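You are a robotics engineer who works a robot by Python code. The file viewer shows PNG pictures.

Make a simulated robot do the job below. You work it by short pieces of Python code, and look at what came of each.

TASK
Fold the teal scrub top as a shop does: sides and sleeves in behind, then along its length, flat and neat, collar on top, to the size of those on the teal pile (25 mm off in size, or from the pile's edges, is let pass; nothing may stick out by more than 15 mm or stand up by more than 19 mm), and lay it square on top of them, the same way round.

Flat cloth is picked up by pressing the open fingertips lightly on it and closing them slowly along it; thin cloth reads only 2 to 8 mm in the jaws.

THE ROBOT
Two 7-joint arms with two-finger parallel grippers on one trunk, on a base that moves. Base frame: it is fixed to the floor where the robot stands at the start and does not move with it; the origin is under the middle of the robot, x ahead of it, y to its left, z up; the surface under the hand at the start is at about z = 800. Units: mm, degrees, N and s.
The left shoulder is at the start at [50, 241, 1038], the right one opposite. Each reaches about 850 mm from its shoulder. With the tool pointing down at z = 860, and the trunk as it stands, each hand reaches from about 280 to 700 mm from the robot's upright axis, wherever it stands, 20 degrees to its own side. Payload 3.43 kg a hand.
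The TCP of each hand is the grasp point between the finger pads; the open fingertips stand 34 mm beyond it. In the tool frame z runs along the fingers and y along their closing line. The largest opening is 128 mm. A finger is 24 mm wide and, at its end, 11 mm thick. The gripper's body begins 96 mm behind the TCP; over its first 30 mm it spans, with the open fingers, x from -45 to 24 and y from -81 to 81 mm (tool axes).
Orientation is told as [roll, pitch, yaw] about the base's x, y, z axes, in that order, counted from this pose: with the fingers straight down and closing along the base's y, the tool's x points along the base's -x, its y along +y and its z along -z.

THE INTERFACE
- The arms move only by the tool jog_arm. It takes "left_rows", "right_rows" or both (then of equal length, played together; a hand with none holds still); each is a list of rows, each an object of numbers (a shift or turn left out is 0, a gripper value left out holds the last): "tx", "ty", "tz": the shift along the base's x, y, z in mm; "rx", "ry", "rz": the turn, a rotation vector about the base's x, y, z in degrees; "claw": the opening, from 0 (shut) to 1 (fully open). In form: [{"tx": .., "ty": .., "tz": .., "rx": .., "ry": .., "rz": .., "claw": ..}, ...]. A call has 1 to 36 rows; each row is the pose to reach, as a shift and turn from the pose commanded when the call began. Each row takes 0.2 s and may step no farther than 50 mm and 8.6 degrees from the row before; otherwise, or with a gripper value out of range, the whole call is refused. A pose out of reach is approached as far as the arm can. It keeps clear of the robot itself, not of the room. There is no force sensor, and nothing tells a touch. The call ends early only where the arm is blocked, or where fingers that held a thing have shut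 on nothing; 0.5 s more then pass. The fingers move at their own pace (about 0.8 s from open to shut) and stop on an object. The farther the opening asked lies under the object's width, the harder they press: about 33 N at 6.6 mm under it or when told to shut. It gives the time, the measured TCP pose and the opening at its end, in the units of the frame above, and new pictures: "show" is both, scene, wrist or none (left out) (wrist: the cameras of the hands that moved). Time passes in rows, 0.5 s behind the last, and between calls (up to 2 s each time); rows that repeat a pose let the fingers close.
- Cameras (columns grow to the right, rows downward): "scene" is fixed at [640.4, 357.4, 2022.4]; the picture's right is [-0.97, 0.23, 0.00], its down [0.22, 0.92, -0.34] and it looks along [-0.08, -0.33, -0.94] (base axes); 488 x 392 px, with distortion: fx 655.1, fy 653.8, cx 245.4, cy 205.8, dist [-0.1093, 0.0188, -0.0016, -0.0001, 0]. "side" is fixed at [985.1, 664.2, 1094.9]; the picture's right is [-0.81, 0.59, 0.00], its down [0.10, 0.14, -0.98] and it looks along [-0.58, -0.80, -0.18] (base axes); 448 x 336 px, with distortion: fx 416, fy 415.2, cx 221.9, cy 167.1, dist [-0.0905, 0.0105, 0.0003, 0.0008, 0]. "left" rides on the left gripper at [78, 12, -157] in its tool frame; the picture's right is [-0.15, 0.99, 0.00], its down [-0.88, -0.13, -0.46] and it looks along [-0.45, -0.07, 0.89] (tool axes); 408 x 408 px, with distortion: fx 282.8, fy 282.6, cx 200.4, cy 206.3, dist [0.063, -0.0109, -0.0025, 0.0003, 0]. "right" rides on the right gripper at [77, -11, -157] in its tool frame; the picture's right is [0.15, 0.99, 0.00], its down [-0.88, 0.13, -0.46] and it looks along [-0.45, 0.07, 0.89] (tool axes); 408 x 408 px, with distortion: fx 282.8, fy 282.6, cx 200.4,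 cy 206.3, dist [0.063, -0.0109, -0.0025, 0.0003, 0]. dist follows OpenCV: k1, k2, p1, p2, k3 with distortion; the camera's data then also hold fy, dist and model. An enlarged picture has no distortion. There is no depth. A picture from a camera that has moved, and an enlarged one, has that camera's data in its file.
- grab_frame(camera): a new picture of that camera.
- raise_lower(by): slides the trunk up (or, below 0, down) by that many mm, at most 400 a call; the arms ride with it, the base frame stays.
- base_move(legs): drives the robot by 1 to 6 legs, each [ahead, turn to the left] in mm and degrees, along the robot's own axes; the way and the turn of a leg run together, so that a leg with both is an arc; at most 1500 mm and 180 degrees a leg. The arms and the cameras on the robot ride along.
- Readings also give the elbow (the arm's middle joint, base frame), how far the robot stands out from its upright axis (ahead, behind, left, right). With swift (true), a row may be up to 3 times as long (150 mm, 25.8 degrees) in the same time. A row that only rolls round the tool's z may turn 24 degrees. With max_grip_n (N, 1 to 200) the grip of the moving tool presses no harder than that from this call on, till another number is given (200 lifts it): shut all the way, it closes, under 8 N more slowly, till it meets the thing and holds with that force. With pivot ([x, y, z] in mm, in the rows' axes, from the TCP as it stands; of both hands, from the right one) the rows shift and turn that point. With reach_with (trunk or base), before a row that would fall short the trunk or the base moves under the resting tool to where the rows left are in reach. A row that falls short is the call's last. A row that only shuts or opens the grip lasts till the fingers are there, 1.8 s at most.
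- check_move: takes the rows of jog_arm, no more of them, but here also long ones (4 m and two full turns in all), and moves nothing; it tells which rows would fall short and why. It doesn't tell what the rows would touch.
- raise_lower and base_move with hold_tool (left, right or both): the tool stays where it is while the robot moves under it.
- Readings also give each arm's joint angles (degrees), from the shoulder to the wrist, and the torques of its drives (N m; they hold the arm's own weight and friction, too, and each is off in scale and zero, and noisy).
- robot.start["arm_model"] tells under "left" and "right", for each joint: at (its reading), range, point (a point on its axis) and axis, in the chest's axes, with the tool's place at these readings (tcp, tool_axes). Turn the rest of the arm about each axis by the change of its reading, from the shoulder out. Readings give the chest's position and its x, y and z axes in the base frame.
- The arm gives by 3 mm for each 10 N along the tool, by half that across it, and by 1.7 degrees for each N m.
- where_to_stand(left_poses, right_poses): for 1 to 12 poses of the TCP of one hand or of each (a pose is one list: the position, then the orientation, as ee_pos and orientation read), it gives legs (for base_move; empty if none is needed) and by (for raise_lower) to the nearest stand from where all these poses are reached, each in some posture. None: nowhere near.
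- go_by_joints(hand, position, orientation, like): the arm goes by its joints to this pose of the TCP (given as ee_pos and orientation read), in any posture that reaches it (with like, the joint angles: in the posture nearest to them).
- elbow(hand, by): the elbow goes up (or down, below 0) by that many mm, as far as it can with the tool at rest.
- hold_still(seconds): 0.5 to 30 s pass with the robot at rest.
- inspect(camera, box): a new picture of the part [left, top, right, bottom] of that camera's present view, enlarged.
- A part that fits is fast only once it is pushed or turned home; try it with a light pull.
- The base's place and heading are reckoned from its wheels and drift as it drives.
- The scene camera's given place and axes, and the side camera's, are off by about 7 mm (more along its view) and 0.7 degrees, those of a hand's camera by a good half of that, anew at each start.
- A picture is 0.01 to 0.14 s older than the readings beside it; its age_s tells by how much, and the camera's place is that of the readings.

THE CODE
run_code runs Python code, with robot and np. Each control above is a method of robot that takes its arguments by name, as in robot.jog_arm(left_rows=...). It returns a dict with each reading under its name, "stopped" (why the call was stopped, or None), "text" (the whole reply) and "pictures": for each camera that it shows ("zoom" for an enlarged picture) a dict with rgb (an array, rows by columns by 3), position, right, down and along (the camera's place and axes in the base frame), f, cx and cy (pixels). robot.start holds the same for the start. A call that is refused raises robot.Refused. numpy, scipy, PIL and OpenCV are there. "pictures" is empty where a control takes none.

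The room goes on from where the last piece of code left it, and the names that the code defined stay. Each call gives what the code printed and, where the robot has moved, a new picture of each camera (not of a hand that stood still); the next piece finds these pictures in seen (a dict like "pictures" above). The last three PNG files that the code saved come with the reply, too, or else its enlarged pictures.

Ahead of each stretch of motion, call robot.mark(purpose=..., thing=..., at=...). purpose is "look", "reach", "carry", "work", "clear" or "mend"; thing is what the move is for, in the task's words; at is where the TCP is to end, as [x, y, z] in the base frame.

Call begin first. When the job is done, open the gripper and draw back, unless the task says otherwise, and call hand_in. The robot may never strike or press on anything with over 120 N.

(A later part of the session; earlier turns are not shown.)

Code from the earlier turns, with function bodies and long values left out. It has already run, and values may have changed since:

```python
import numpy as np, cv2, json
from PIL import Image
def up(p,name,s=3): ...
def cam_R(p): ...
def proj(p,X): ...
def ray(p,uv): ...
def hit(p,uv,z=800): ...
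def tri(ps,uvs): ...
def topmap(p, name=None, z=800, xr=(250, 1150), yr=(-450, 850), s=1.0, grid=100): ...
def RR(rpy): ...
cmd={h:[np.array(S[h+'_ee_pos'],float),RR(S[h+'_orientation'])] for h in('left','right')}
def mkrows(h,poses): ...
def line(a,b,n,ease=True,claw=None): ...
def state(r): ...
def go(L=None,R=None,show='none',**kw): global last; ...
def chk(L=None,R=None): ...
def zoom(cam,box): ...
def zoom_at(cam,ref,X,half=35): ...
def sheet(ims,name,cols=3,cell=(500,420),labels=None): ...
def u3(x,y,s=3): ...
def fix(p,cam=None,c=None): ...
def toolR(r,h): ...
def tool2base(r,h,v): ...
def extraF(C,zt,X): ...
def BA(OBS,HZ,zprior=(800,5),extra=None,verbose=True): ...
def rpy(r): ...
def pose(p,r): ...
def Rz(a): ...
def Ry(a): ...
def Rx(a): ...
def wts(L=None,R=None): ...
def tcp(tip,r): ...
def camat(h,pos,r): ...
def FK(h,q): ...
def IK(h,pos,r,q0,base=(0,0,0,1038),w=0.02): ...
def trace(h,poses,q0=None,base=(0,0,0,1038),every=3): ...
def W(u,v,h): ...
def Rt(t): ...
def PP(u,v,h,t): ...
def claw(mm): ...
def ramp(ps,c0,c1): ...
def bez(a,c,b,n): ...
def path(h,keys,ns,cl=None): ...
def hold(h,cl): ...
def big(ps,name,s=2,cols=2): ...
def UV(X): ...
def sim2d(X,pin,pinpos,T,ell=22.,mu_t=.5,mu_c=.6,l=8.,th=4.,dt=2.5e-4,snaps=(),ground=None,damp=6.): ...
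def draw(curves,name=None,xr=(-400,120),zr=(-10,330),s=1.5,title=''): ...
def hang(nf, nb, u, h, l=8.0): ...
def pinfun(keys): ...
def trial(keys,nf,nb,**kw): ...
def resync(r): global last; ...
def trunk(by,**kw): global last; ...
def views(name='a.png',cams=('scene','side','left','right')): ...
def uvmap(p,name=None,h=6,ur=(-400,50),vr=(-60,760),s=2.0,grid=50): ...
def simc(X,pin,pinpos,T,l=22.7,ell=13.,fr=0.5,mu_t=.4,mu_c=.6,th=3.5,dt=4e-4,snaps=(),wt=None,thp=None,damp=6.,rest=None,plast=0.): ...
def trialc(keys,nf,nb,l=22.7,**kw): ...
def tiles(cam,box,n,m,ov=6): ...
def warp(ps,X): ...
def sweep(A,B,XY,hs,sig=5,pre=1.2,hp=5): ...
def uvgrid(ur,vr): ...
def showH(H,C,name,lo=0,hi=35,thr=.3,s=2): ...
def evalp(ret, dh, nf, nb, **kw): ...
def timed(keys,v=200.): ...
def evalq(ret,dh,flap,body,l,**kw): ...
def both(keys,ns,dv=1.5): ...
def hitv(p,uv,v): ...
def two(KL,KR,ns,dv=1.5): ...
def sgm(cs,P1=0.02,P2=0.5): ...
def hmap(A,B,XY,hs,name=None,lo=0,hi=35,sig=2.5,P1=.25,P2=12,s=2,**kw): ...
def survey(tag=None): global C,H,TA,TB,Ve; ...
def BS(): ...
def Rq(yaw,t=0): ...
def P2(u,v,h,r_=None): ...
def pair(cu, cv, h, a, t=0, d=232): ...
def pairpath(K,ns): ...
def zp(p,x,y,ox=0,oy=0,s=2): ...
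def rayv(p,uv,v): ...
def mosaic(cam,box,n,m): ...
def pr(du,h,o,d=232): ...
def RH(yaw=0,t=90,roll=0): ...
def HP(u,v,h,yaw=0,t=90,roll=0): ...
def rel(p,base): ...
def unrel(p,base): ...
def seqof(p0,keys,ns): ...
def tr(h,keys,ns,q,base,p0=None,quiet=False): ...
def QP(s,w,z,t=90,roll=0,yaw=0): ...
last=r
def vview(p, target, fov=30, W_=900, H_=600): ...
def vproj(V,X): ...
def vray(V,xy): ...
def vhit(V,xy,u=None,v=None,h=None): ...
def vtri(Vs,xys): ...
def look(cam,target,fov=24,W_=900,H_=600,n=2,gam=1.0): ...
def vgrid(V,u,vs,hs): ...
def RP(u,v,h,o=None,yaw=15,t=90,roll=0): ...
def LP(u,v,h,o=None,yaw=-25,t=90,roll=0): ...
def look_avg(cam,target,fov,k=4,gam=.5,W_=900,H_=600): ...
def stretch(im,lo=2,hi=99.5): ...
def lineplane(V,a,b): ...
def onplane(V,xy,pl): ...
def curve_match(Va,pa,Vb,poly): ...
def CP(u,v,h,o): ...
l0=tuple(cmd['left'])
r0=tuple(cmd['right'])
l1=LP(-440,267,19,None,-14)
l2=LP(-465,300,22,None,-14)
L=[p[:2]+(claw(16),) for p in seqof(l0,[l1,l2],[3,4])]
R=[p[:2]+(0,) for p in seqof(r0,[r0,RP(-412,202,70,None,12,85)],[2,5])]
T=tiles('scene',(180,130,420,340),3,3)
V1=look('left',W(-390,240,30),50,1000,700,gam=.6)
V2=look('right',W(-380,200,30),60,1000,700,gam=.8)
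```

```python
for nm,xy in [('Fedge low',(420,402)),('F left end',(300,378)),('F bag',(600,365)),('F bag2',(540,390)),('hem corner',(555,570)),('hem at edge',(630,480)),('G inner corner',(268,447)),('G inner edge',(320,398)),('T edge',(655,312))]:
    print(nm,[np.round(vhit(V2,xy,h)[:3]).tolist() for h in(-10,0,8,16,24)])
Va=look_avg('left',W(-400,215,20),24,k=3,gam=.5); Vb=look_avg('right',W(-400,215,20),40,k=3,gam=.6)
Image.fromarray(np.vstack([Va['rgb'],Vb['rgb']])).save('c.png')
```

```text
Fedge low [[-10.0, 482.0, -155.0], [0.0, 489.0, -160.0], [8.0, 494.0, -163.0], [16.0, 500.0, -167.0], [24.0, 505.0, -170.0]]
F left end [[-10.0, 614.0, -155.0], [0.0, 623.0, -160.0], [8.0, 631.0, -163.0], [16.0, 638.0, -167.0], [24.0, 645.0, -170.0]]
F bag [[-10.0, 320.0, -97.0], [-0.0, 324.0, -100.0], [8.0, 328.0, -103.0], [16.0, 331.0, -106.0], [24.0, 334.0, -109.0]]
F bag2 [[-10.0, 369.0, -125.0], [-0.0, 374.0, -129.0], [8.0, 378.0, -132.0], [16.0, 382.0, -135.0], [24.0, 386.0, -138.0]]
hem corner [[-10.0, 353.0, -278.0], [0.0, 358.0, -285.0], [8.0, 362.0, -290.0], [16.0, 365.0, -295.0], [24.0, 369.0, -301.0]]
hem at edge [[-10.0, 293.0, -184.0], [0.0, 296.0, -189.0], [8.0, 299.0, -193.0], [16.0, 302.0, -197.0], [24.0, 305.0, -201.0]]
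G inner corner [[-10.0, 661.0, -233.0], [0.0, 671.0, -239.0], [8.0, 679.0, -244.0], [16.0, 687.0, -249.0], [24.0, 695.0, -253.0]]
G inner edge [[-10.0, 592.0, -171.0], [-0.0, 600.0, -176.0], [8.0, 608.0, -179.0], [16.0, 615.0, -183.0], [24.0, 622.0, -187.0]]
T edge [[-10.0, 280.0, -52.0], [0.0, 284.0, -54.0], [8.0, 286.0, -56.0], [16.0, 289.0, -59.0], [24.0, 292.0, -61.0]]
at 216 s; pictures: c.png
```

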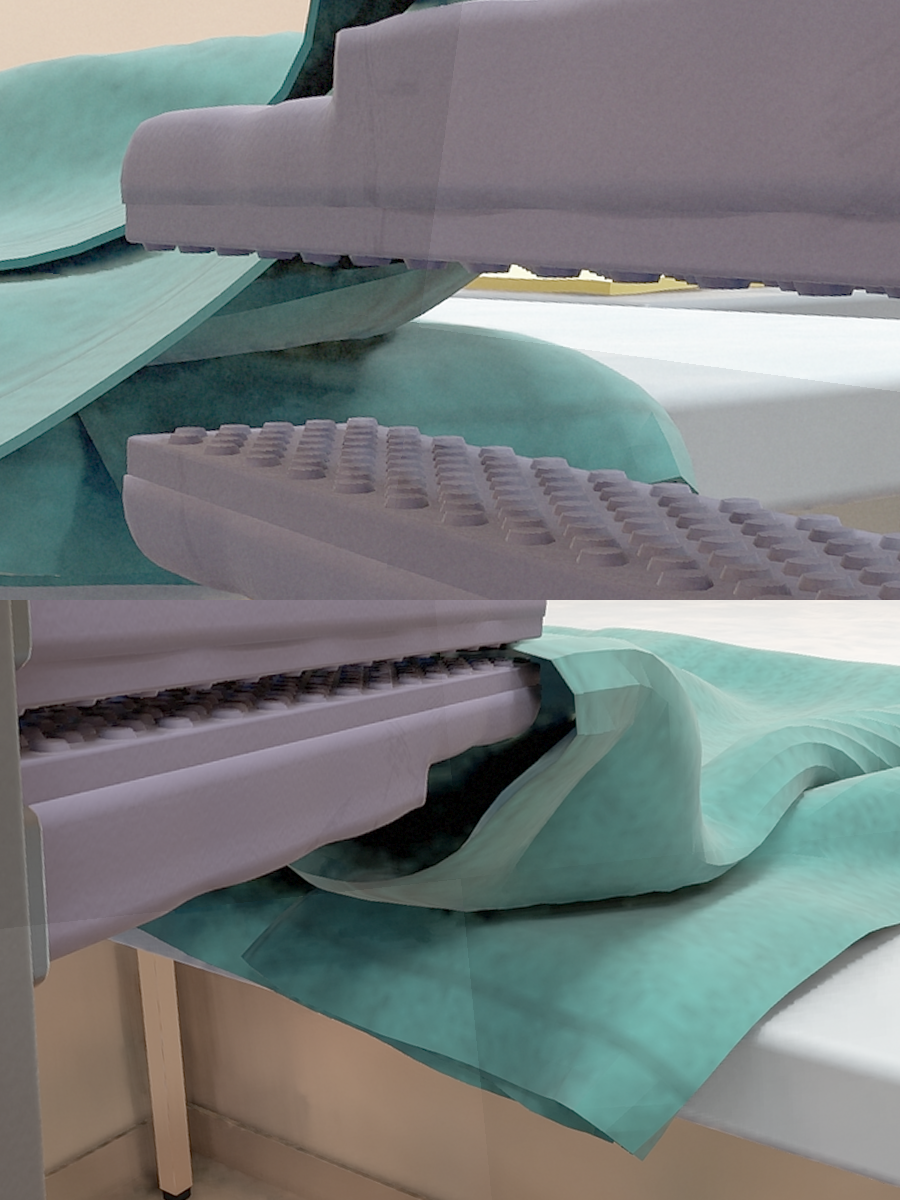

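```python
for nm,xy in [('Fedge low',(420,402)),('F left end',(300,378)),('F bag',(600,365)),('F bag2',(540,390)),('hem corner',(555,570)),('hem at edge',(630,480)),('G inner corner',(268,447)),('G inner edge',(320,398)),('T edge',(655,312))]:
    print(nm,[np.round(vhit(V2,xy,h=h)[:3]).tolist() for h in(-20,-10,0,8,16,24)])
print('hem corner',vtri([Va,Vb],[(697,490),(640,558)]))
print('G corner',vtri([Va,Vb],[(130,520),(243,360)]))
print(UV(Va['position']),UV(Vb['position']))
```

```text
Fedge low [[-313.0, 273.0, -20.0], [-335.0, 258.0, -10.0], [-358.0, 242.0, 0.0], [-376.0, 230.0, 8.0], [-394.0, 218.0, 16.0], [-412.0, 205.0, 24.0]]
F left end [[-313.0, 335.0, -20.0], [-335.0, 314.0, -10.0], [-358.0, 294.0, 0.0], [-376.0, 277.0, 8.0], [-394.0, 261.0, 16.0], [-412.0, 244.0, 24.0]]
F bag [[-234.0, 230.0, -20.0], [-263.0, 218.0, -10.0], [-292.0, 206.0, 0.0], [-315.0, 197.0, 8.0], [-338.0, 187.0, 16.0], [-362.0, 178.0, 24.0]]
F bag2 [[-277.0, 238.0, -20.0], [-302.0, 226.0, -10.0], [-328.0, 213.0, 0.0], [-348.0, 203.0, 8.0], [-369.0, 193.0, 16.0], [-389.0, 183.0, 24.0]]
hem corner [[-400.0, 173.0, -20.0], [-415.0, 166.0, -10.0], [-430.0, 159.0, 0.0], [-442.0, 153.0, 8.0], [-454.0, 148.0, 16.0], [-466.0, 142.0, 24.0]]
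hem at edge [[-340.0, 175.0, -20.0], [-360.0, 168.0, -10.0], [-380.0, 161.0, 0.0], [-396.0, 155.0, 8.0], [-412.0, 149.0, 16.0], [-428.0, 144.0, 24.0]]
G inner corner [[-376.0, 294.0, -20.0], [-393.0, 277.0, -10.0], [-410.0, 260.0, 0.0], [-424.0, 246.0, 8.0], [-437.0, 232.0, 16.0], [-451.0, 218.0, 24.0]]
G inner edge [[-328.0, 311.0, -20.0], [-350.0, 292.0, -10.0], [-371.0, 274.0, 0.0], [-388.0, 259.0, 8.0], [-404.0, 244.0, 16.0], [-421.0, 229.0, 24.0]]
T edge [[-130.0, 240.0, -20.0], [-168.0, 227.0, -10.0], [-206.0, 215.0, 0.0], [-236.0, 205.0, 8.0], [-266.0, 194.0, 16.0], [-296.0, 184.0, 24.0]]
hem corner (array([-407.8,  169.5,  -12.7]), [2.7, 2.7])
G corner (array([-401.1,  269.2,   -5. ]), [0.2, 0.2])
[-619.9  413.3   35.9] [-579.3   89.8   98.9]
at 216 s; pictures: none, as the robot has not moved
```

```python
l0=tuple(cmd['left']); r0=tuple(cmd['right'])
for yw in(-9,-4,2):
    L=seqof(l0,[LP(-470,370,16,None,-12),LP(-450,424,10,None,yw),LP(-385,419,10,None,yw)],[3,3,3]); trace('left',L,base=BS())
R=seqof(r0,[RP(-405,201,22,None,6,90),RP(-445,197,5,None,6,90),RP(-385,190,0,None,6,90)],[4,3,3]); trace('right',R,base=BS())
```

```text
l 0 [234.  51. 818.] err 0.0 q [38, 21, -95, 85, -64, -61, 28] elb [-107.  339.  955.]
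l 3 [235. 115. 812.] err 0.0 q [38, 29, -95, 87, -66, -61, 33] elb [-121.  376.  967.]
l 6 [268. 150. 808.] err 0.0 q [41, 29, -94, 81, -66, -58, 38] elb [-113.  379.  975.]
l 8 [311. 148. 808.] err 0.0 q [44, 24, -93, 71, -66, -53, 42] elb [-91. 357. 978.]
l 0 [234.  51. 818.] err 0.0 q [38, 21, -95, 85, -64, -61, 28] elb [-107.  339.  955.]
l 3 [235. 114. 812.] err 0.0 q [38, 28, -95, 87, -65, -62, 31] elb [-121.  371.  964.]
l 6 [268. 147. 808.] err 0.0 q [39, 26, -92, 80, -63, -62, 33] elb [-113.  364.  965.]
l 8 [311. 145. 808.] err 0.0 q [42, 22, -91, 71, -62, -57, 36] elb [-91. 343. 969.]
l 0 [234.  51. 818.] err 0.0 q [38, 21, -95, 85, -64, -61, 28] elb [-107.  339.  955.]
l 3 [235. 113. 812.] err 0.0 q [37, 27, -94, 86, -64, -64, 30] elb [-121.  365.  960.]
l 6 [268. 143. 808.] err 0.0 q [37, 22, -90, 79, -60, -67, 29] elb [-111.  344.  954.]
l 8 [311. 142. 808.] err 0.0 q [40, 18, -89, 69, -59, -62, 32] elb [-90. 322. 959.]
r 0 [297. -81. 858.] err 0.0 q [57, 35, -110, 97, -43, -74, 31] elb [  36. -385. 1038.]
r 3 [302. -79. 820.] err 0.0 q [51, 27, -109, 84, -47, -78, 36] elb [  29. -349. 1005.]
r 6 [262. -85. 803.] err 0.0 q [47, 28, -111, 87, -50, -83, 37] elb [  16. -354.  992.]
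r 9 [322. -89. 798.] err 0.0 q [50, 25, -110, 76, -48, -75, 42] elb [  28. -340.  999.]
at 216 s; pictures: none, as the robot has not moved
```

```python
l0=tuple(cmd['left']); r0=tuple(cmd['right'])
robot.mark(purpose='mend',thing='teal scrub top',at=RP(-406,201,24,None,6,90)[0].tolist())
L=ramp(seqof(l0,[LP(-468,368,16,None,-9),LP(-458,408,11,None,-4),LP(-440,421,9,None,-2)],[3,2,2]),claw(16),claw(62))
R=[p[:2]+(0,) for p in line(r0,RP(-406,201,24,None,6,90),7)]
go(L,R)
T=tiles('scene',(180,130,420,340),3,3)
uvmap(T,'b.png',h=15,ur=(-500,-40),vr=(80,500),s=2.2,grid=50)
V1=look('left',W(-395,420,8),44,1000,600,gam=.6); V2=look('right',W(-385,195,10),50,1000,600,gam=.7)
Image.fromarray(np.vstack([V1['rgb'],V2['rgb']])).save('c.png')
```

```text
left [255.4, 143.7, 807.0] [90.0, -0.1, -89.4] open 61.6 | cmd [256.  143.5 807.2] | q [36.8, 26.0, -91.0, 82.0, -62.3, -64.6, 30.5] tq [9.7, 0.26, 4.69, 2.57, -1.01, -0.88, -0.02]
right [300.6, -79.3, 822.1] [-89.9, 0.1, 98.7] open 2.5 | cmd [300.6 -79.4 822.2] | q [50.6, 27.6, -108.2, 85.0, -47.0, -78.1, 35.3] tq [8.21, 1.22, 4.94, 2.8, -1.22, -0.93, -0.13]
t 217.5 stopped None chest [-287.9, -25.8, 1187.9] base [-291.0, -25.5, 8.1]
at 218 s; pictures: scene, right, left, side, b.png, c.png
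```

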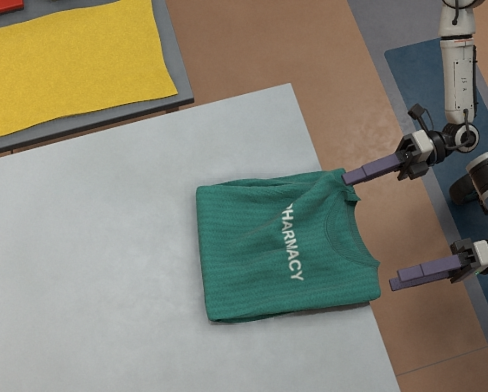

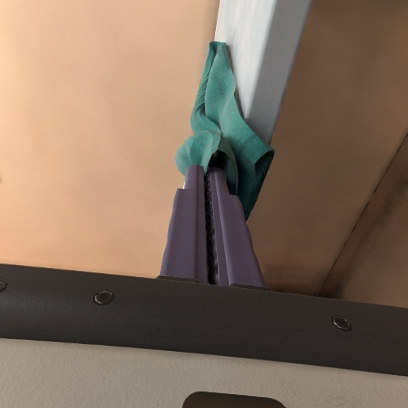

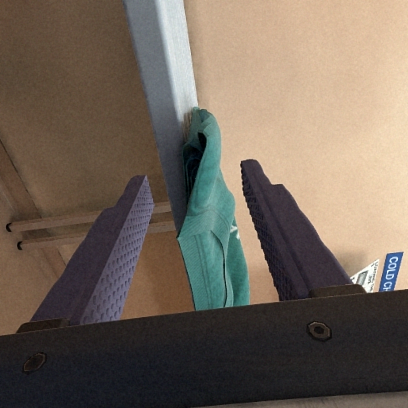

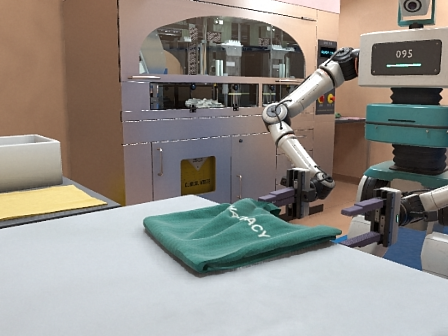

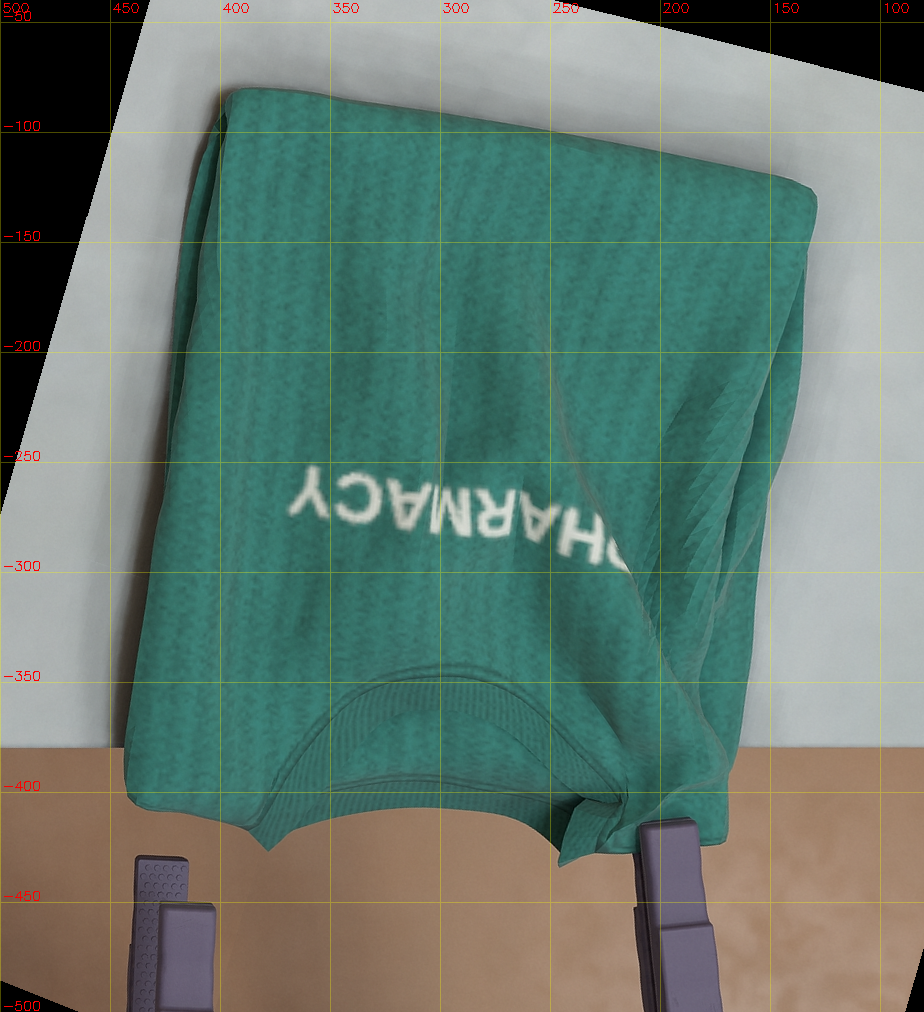

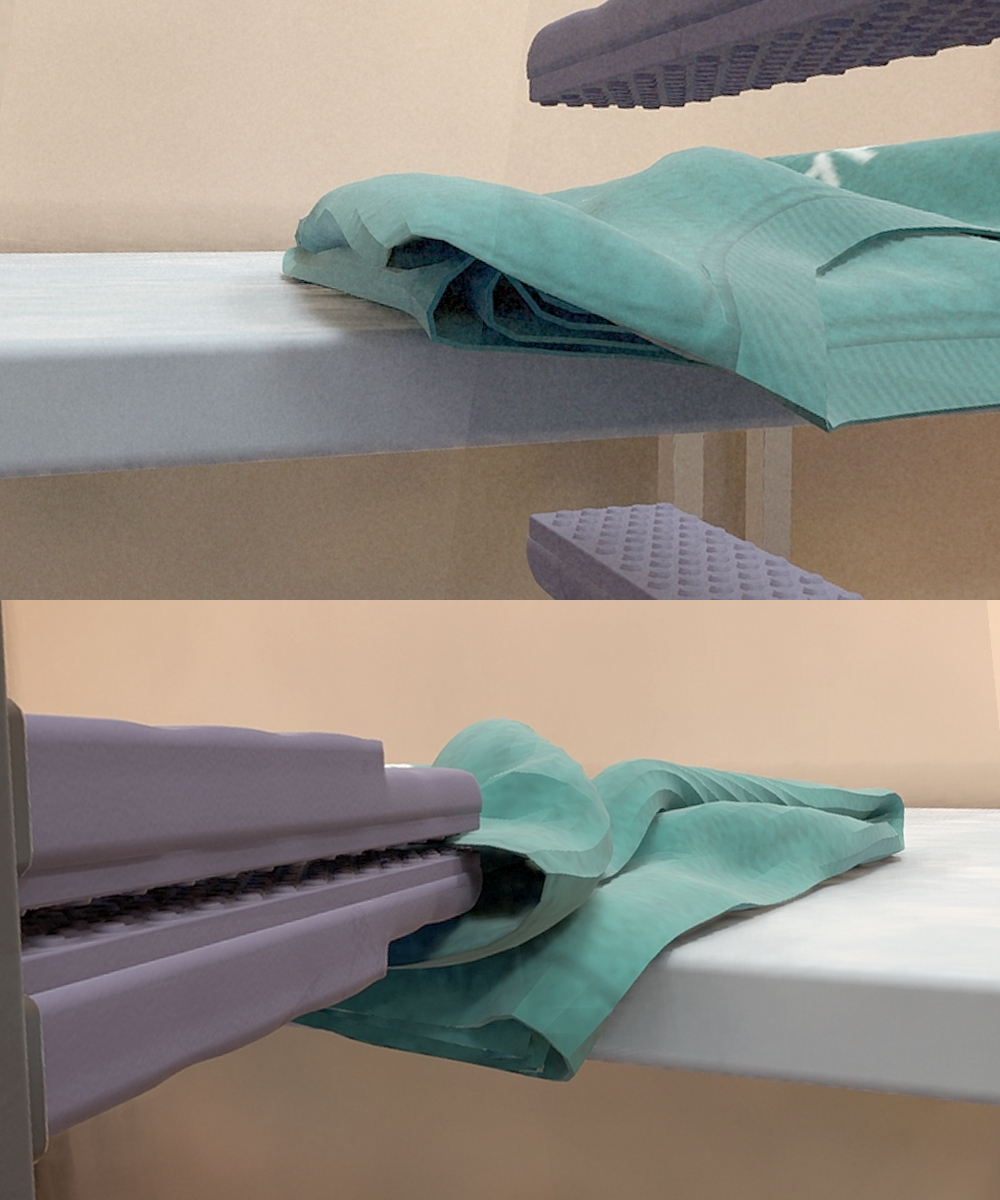

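```python
V1a=V1
l0=tuple(cmd['left']); r0=tuple(cmd['right'])
L=ramp(seqof(l0,[LP(-468,395,6,None,-6),LP(-480,320,0,None,-14),LP(-468,262,-2,None,-21),LP(-432,242,-2,None,-22)],[2,2,2,2]),claw(55),claw(30))
R=[p[:2]+(0,) for p in line(r0,RP(-420,200,78,None,14,85),8)]
trace('left',L,base=BS())
robot.mark(purpose='mend',thing='teal scrub top',at=L[-1][0].tolist())
go(L,R)
T=tiles('scene',(180,130,420,340),3,3)
uvmap(T,'b.png',h=15,ur=(-500,-40),vr=(80,500),s=2.2,grid=50)
V1=look('left',W(-395,226,8),40,1000,600,gam=.5); V2=look('right',W(-395,210,10),44,1000,600,gam=.6)
Image.fromarray(np.vstack([V1['rgb'],V2['rgb']])).save('c.png')
```

```text
l 0 [243. 131. 806.] err 0.0 q [36, 26, -92, 84, -64, -65, 30] elb [-123.  362.  956.]
l 3 [221.  48. 798.] err 0.0 q [36, 21, -96, 82, -67, -62, 31] elb [-115.  334.  946.]
l 6 [256. -14. 796.] err 0.0 q [40, 12, -97, 70, -69, -53, 36] elb [-85. 291. 951.]
l 7 [274. -23. 796.] err 0.0 q [41, 9, -97, 65, -70, -51, 39] elb [-77. 276. 954.]
left [273.8, -23.9, 795.8] [90.1, -0.1, -109.4] open 30.2 | cmd [274.2 -23.2 796.2] | q [41.5, 8.6, -97.7, 65.2, -69.5, -51.4, 39.2] tq [11.04, -2.7, 4.27, 2.53, -0.68, -0.92, -0.08]
right [288.0, -85.5, 879.3] [-85.1, -0.1, 106.8] open 2.5 | cmd [287.8 -85.6 879.1] | q [59.4, 39.8, -109.7, 104.2, -42.5, -70.1, 29.1] tq [7.92, 1.47, 5.09, 2.48, -1.39, -0.98, -0.09]
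t 219.6 stopped None chest [-287.8, -25.7, 1188.0] base [-291.0, -25.5, 8.1]
at 220 s; pictures: scene, right, left, side, b.png, c.png
```

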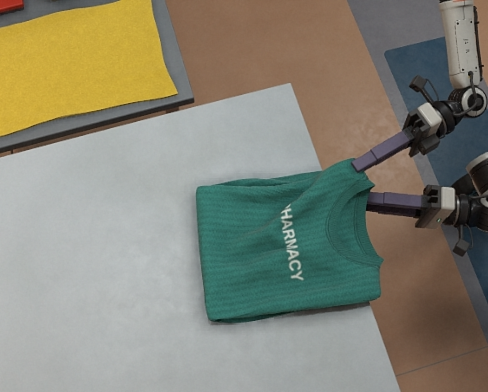

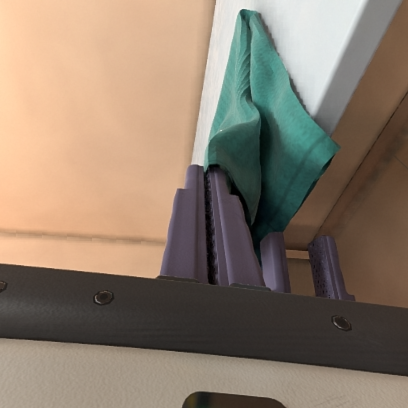

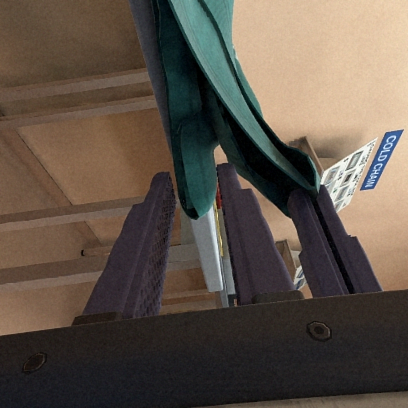

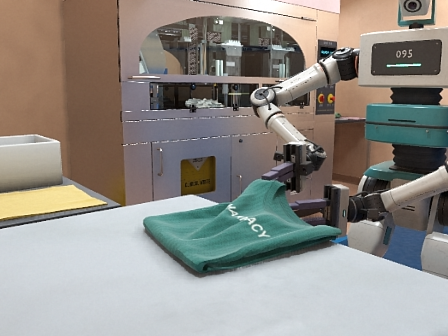

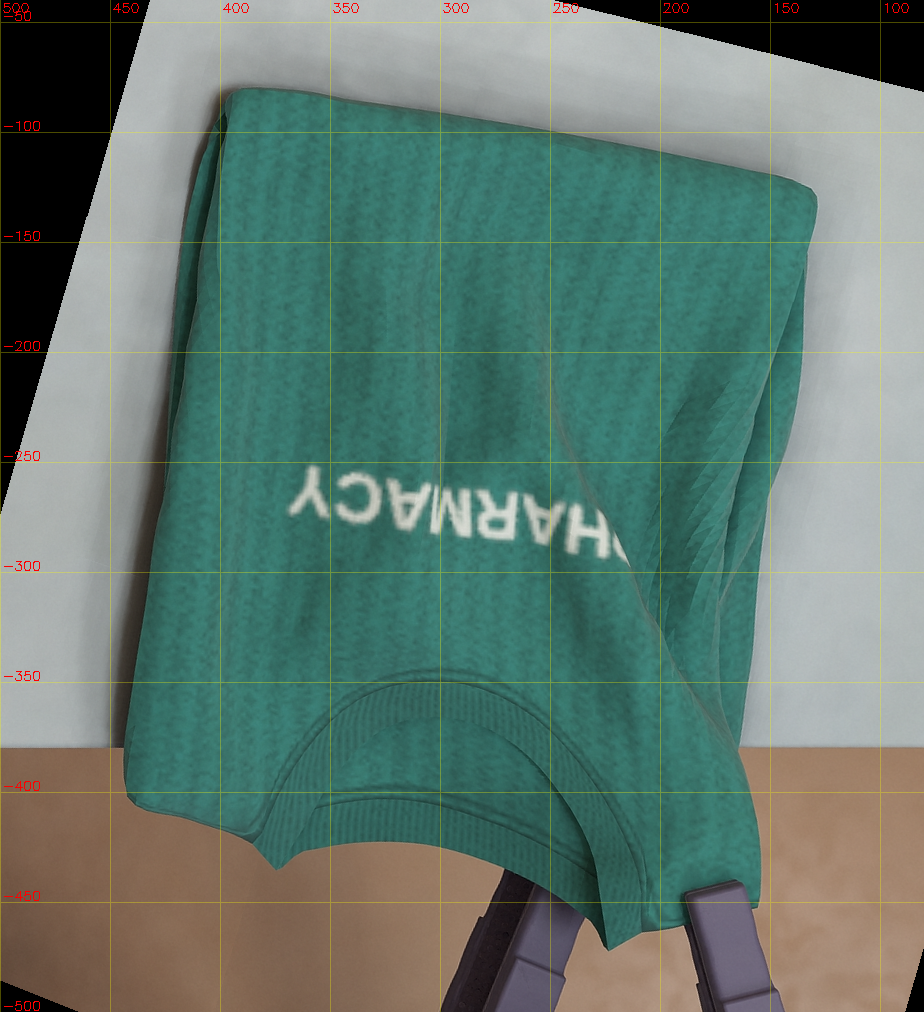

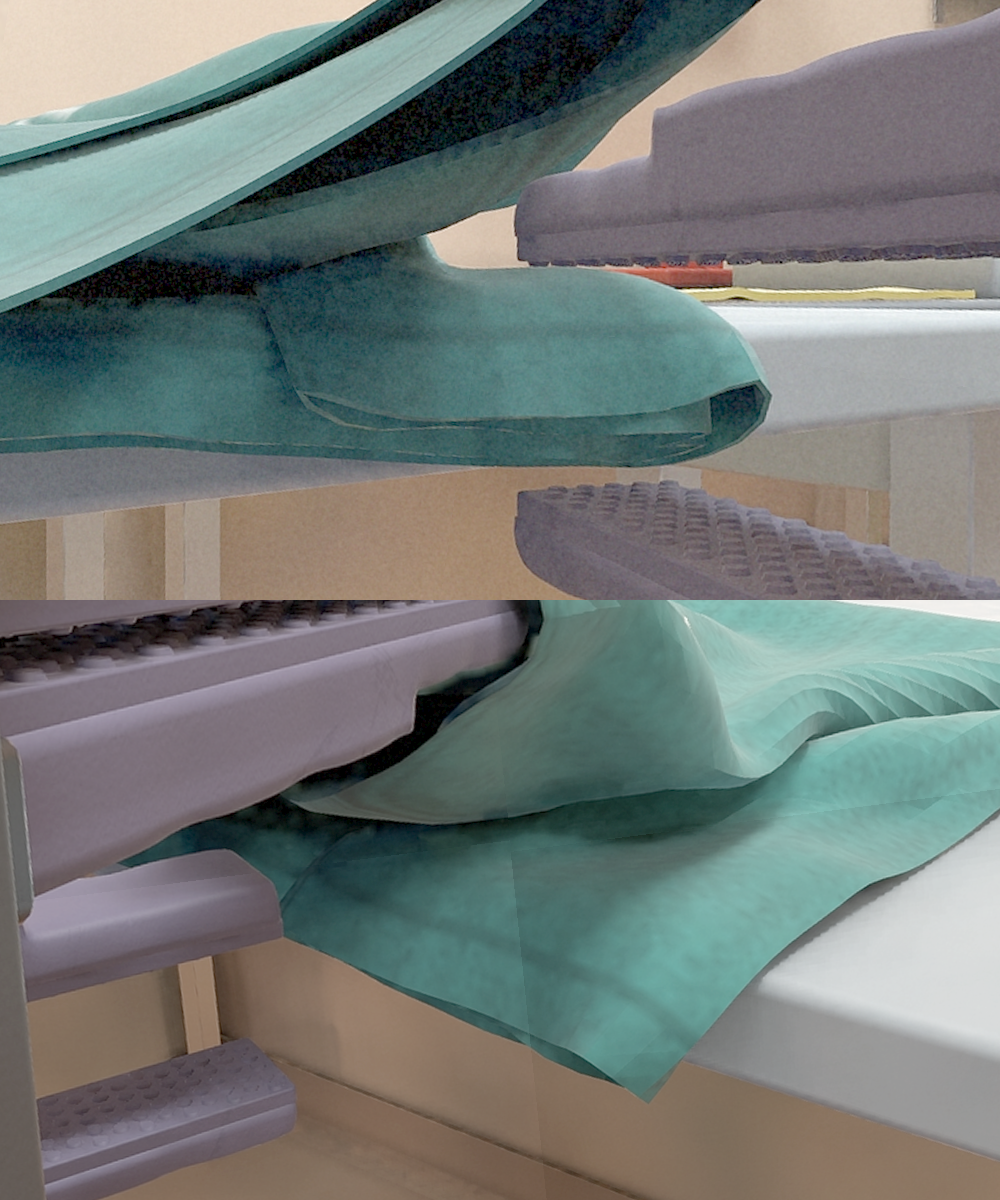

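```python
print('corner',vtri([V1,V2],[(768,398),(650,500)]))
print('Gcorner',vtri([V1,V2],[(298,393),(280,305)]))
for nm,xy in [('Hbot',(520,465)),('Hbot2',(600,466)),('Gtop',(500,418)),('hump',(520,268)),('Fedge',(420,236)),('Fedge2',(300,262)),('Hleft',(100,447))]:
    print(nm,[np.round(vhit(V1,xy,u=u),0).tolist() for u in(-380,-390,-400,-410)])
for nm,xy in [('Fedge',(440,222)),('Fedge2',(330,210))]:
    print(nm,[np.round(vhit(V2,xy,h=h),0).tolist() for h in(12,18,24,30)])
```

```text
corner (array([-407.3,  168.6,  -12.9]), [2.3, 2.3])
Gcorner (array([-398.3,  267.9,   -4.5]), [0.6, 0.6])
Hbot [[-380.0, 208.0, -23.0], [-390.0, 217.0, -21.0], [-400.0, 226.0, -19.0], [-410.0, 235.0, -17.0]]
Hbot2 [[-380.0, 188.0, -25.0], [-390.0, 198.0, -23.0], [-400.0, 207.0, -21.0], [-410.0, 217.0, -19.0]]
Gtop [[-380.0, 213.0, -14.0], [-390.0, 222.0, -12.0], [-400.0, 230.0, -11.0], [-410.0, 239.0, -10.0]]
hump [[-380.0, 208.0, 14.0], [-390.0, 217.0, 13.0], [-400.0, 226.0, 13.0], [-410.0, 235.0, 13.0]]
Fedge [[-380.0, 231.0, 19.0], [-390.0, 239.0, 19.0], [-400.0, 247.0, 18.0], [-410.0, 254.0, 18.0]]
Fedge2 [[-380.0, 256.0, 14.0], [-390.0, 262.0, 14.0], [-400.0, 268.0, 14.0], [-410.0, 275.0, 14.0]]
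Hleft [[-380.0, 290.0, -13.0], [-390.0, 294.0, -12.0], [-400.0, 299.0, -10.0], [-410.0, 303.0, -9.0]]
Fedge [[-369.0, 244.0, 12.0], [-382.0, 234.0, 18.0], [-396.0, 224.0, 24.0], [-410.0, 214.0, 30.0]]
Fedge2 [[-376.0, 271.0, 12.0], [-390.0, 259.0, 18.0], [-403.0, 247.0, 24.0], [-416.0, 235.0, 30.0]]
at 220 s; pictures: none, as the robot has not moved
```

```python
l0=tuple(cmd['left'])
robot.mark(purpose='mend',thing='teal scrub top',at=LP(-417,229,5,None,-22)[0].tolist())
L=[LP(-415,236,-8,35,-22),LP(-400,230,-8,35,-22),LP(-389.5,226,-8,35,-22),LP(-389.5,226,-7,35,-22),LP(-391,226,-3,27,-22),LP(-393,226,2,19,-22),LP(-394,226,5,12,-22)]
L+=[LP(-394,226,5,None,-22)+(0,)]
go(L)
V2=look('right',W(-395,210,10),44,1000,600,gam=.6)
a=LP(-394,226,5,None,-22); b=LP(-412,228.5,5,None,-22)
if 3<last['left_opening']<12: go([p[:2]+(0,) for p in line(a,b,4)])
T=tiles('scene',(180,130,420,340),3,3)
uvmap(T,'b.png',h=15,ur=(-500,-40),vr=(80,500),s=2.2,grid=50)
V1=look('left',W(-405,226,8),40,1000,600,gam=.5); V3=look('right',W(-395,210,10),44,1000,600,gam=.6)
Image.fromarray(np.vstack([V1['rgb'],V2['rgb'],V3['rgb']])).save('c.png')
```

```text
left [312.3, -38.0, 803.1] [90.0, -0.2, -109.4] open 5.0 | cmd [312.9 -37.5 803.2] | q [43.9, 2.8, -96.1, 55.5, -70.1, -46.9, 43.0] tq [12.18, -3.9, 4.05, 1.7, -0.67, -0.97, -0.02]
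right [288.0, -85.5, 879.1] [-85.2, -0.1, 106.8] open 2.5 | cmd [287.8 -85.6 879.1] | q [59.3, 39.8, -109.7, 104.1, -42.5, -70.2, 29.1] tq [8.37, 2.13, 5.3, 2.97, -1.34, -0.82, -0.07]
t 226.5 stopped None chest [-287.8, -25.8, 1188.0] base [-291.0, -25.5, 8.1]
left [294.2, -36.0, 802.9] [89.9, -0.2, -109.3] open 5.0 | cmd [294.8 -35.8 803.2] | q [42.5, 5.4, -95.8, 60.9, -69.3, -48.6, 39.6] tq [11.24, -3.78, 4.04, 2.15, -0.83, -0.93, 0.06]
right [287.9, -85.4, 879.1] [-85.2, -0.1, 106.8] open 2.5 | cmd [287.8 -85.6 879.1] | q [59.3, 39.8, -109.7, 104.1, -42.5, -70.2, 29.1] tq [8.56, 2.23, 5.09, 3.05, -1.3, -0.85, -0.1]
t 227.6 stopped None chest [-287.8, -25.8, 1188.0] base [-291.0, -25.5, 8.1]
at 228 s; pictures: scene, left, side, b.png, c.png
```

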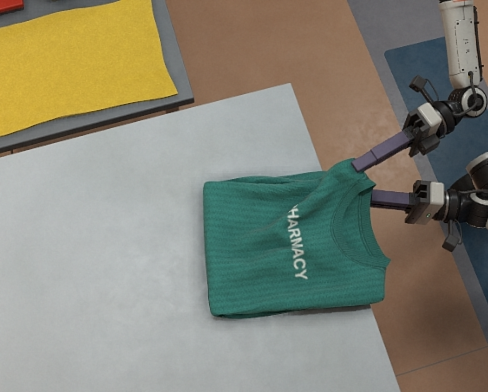

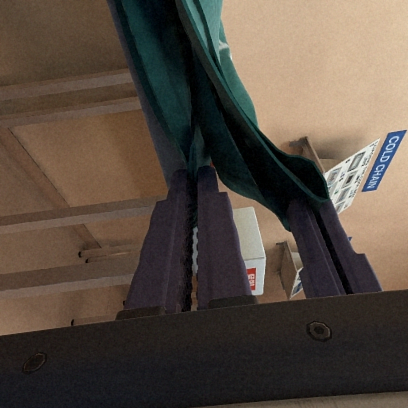

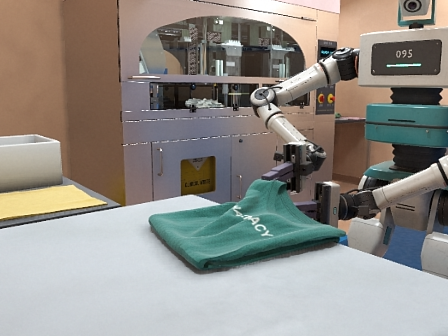

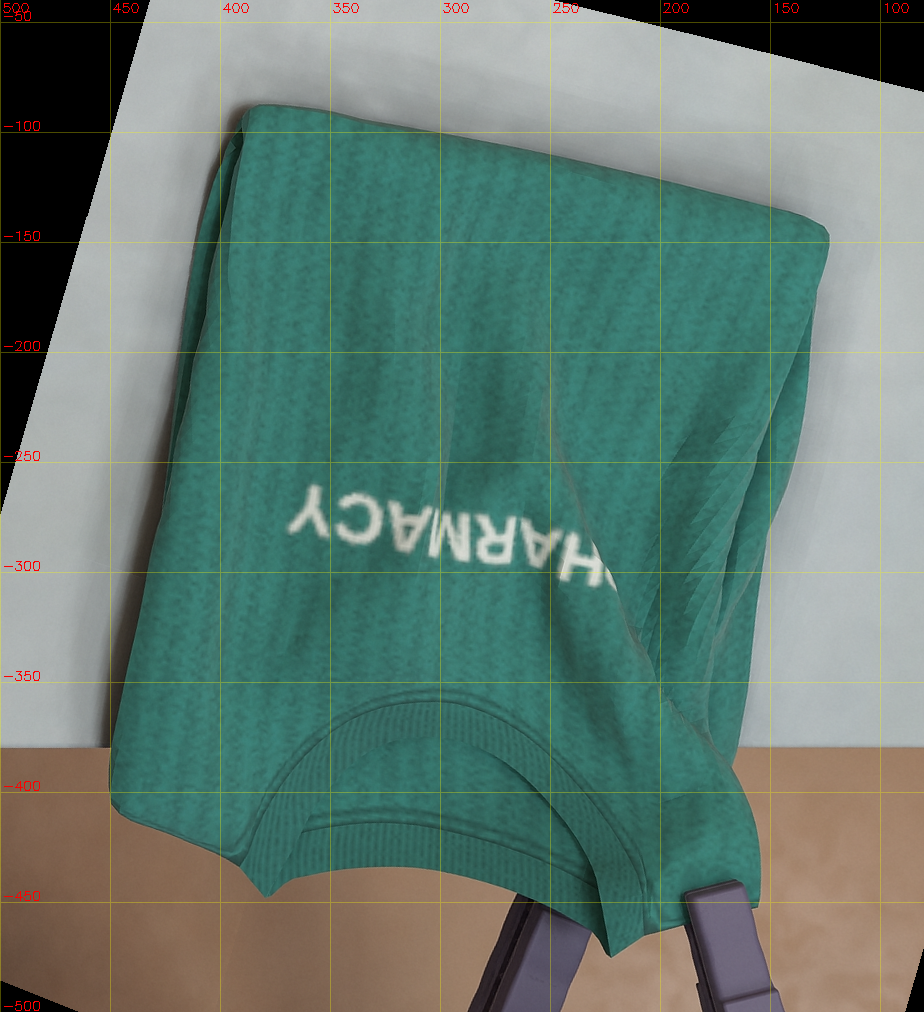

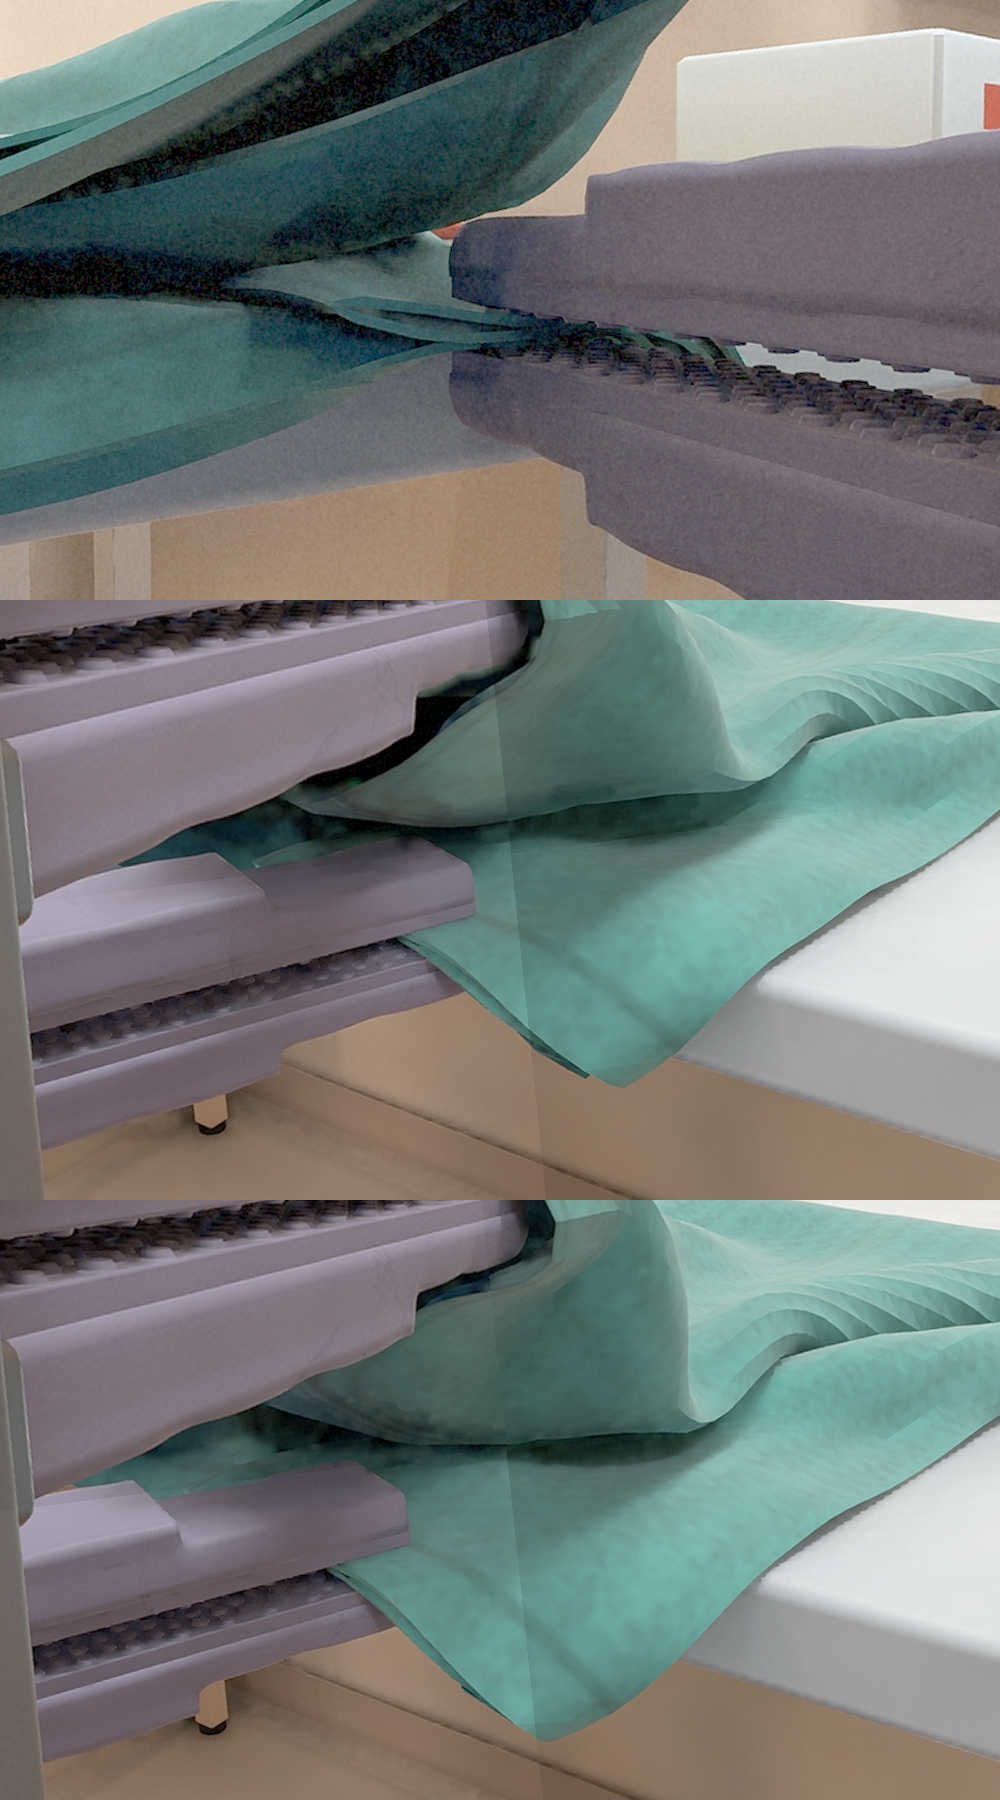

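```python
l0=tuple(cmd['left']); r0=tuple(cmd['right'])
robot.mark(purpose='mend',thing='teal scrub top',at=RP(-414,194,26,None,6,88)[0].tolist())
go([LP(-412,228.5,4,16,-22)])
L=[LP(-418,231,-3,16,-22),LP(-432,236,-9,20,-22),LP(-455,246,-10,34,-22),LP(-478,255,-8,55,-22),LP(-490,260,-5,72,-22),LP(-492,261,-3,88,-22)]
L+= [L[-1]]*3
R=[p[:2]+(0,) for p in [r0]*3+line(r0,RP(-414,194,26,None,6,88),6)]
go(L,R)
T=tiles('scene',(180,130,420,340),3,3)
uvmap(T,'b.png',h=15,ur=(-500,-40),vr=(80,500),s=2.2,grid=50)
V1=look('left',W(-410,226,5),36,1000,700,gam=.5); V2=look('right',W(-405,200,5),50,1000,700,gam=.6)
Image.fromarray(np.vstack([V1['rgb'],V2['rgb']])).save('c.png')
```

```text
left [294.3, -36.3, 801.8] [90.0, -0.2, -109.4] open 15.8 | cmd [294.8 -35.8 802.2] | q [42.5, 5.2, -95.9, 60.4, -69.5, -48.6, 40.0] tq [10.91, -3.56, 4.08, 2.34, -0.71, -0.95, -0.02]
right [287.9, -85.5, 879.1] [-85.2, -0.1, 106.8] open 2.5 | cmd [287.8 -85.6 879.1] | q [59.3, 39.8, -109.7, 104.1, -42.5, -70.2, 29.1] tq [8.32, 1.82, 5.06, 2.56, -1.38, -0.83, -0.09]
t 228.6 stopped None chest [-287.8, -25.8, 1188.0] base [-291.0, -25.5, 8.1]
left [212.9, -7.3, 795.0] [89.9, -0.1, -109.4] open 88.2 | cmd [213.4  -7.1 795.2] | q [37.2, 16.4, -98.8, 79.0, -70.0, -56.9, 32.9] tq [9.64, -2.71, 4.14, 2.62, -0.89, -0.87, 0.05]
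right [292.5, -86.6, 825.2] [-88.1, 0.1, 98.6] open 2.5 | cmd [293.  -86.7 825.3] | q [51.5, 29.7, -109.1, 89.1, -45.2, -78.7, 34.0] tq [8.14, 0.63, 4.68, 2.74, -1.21, -0.81, -0.1]
t 231.1 stopped None chest [-287.9, -25.8, 1188.7] base [-291.0, -25.5, 8.1]
at 232 s; pictures: scene, right, left, side, b.png, c.png
```

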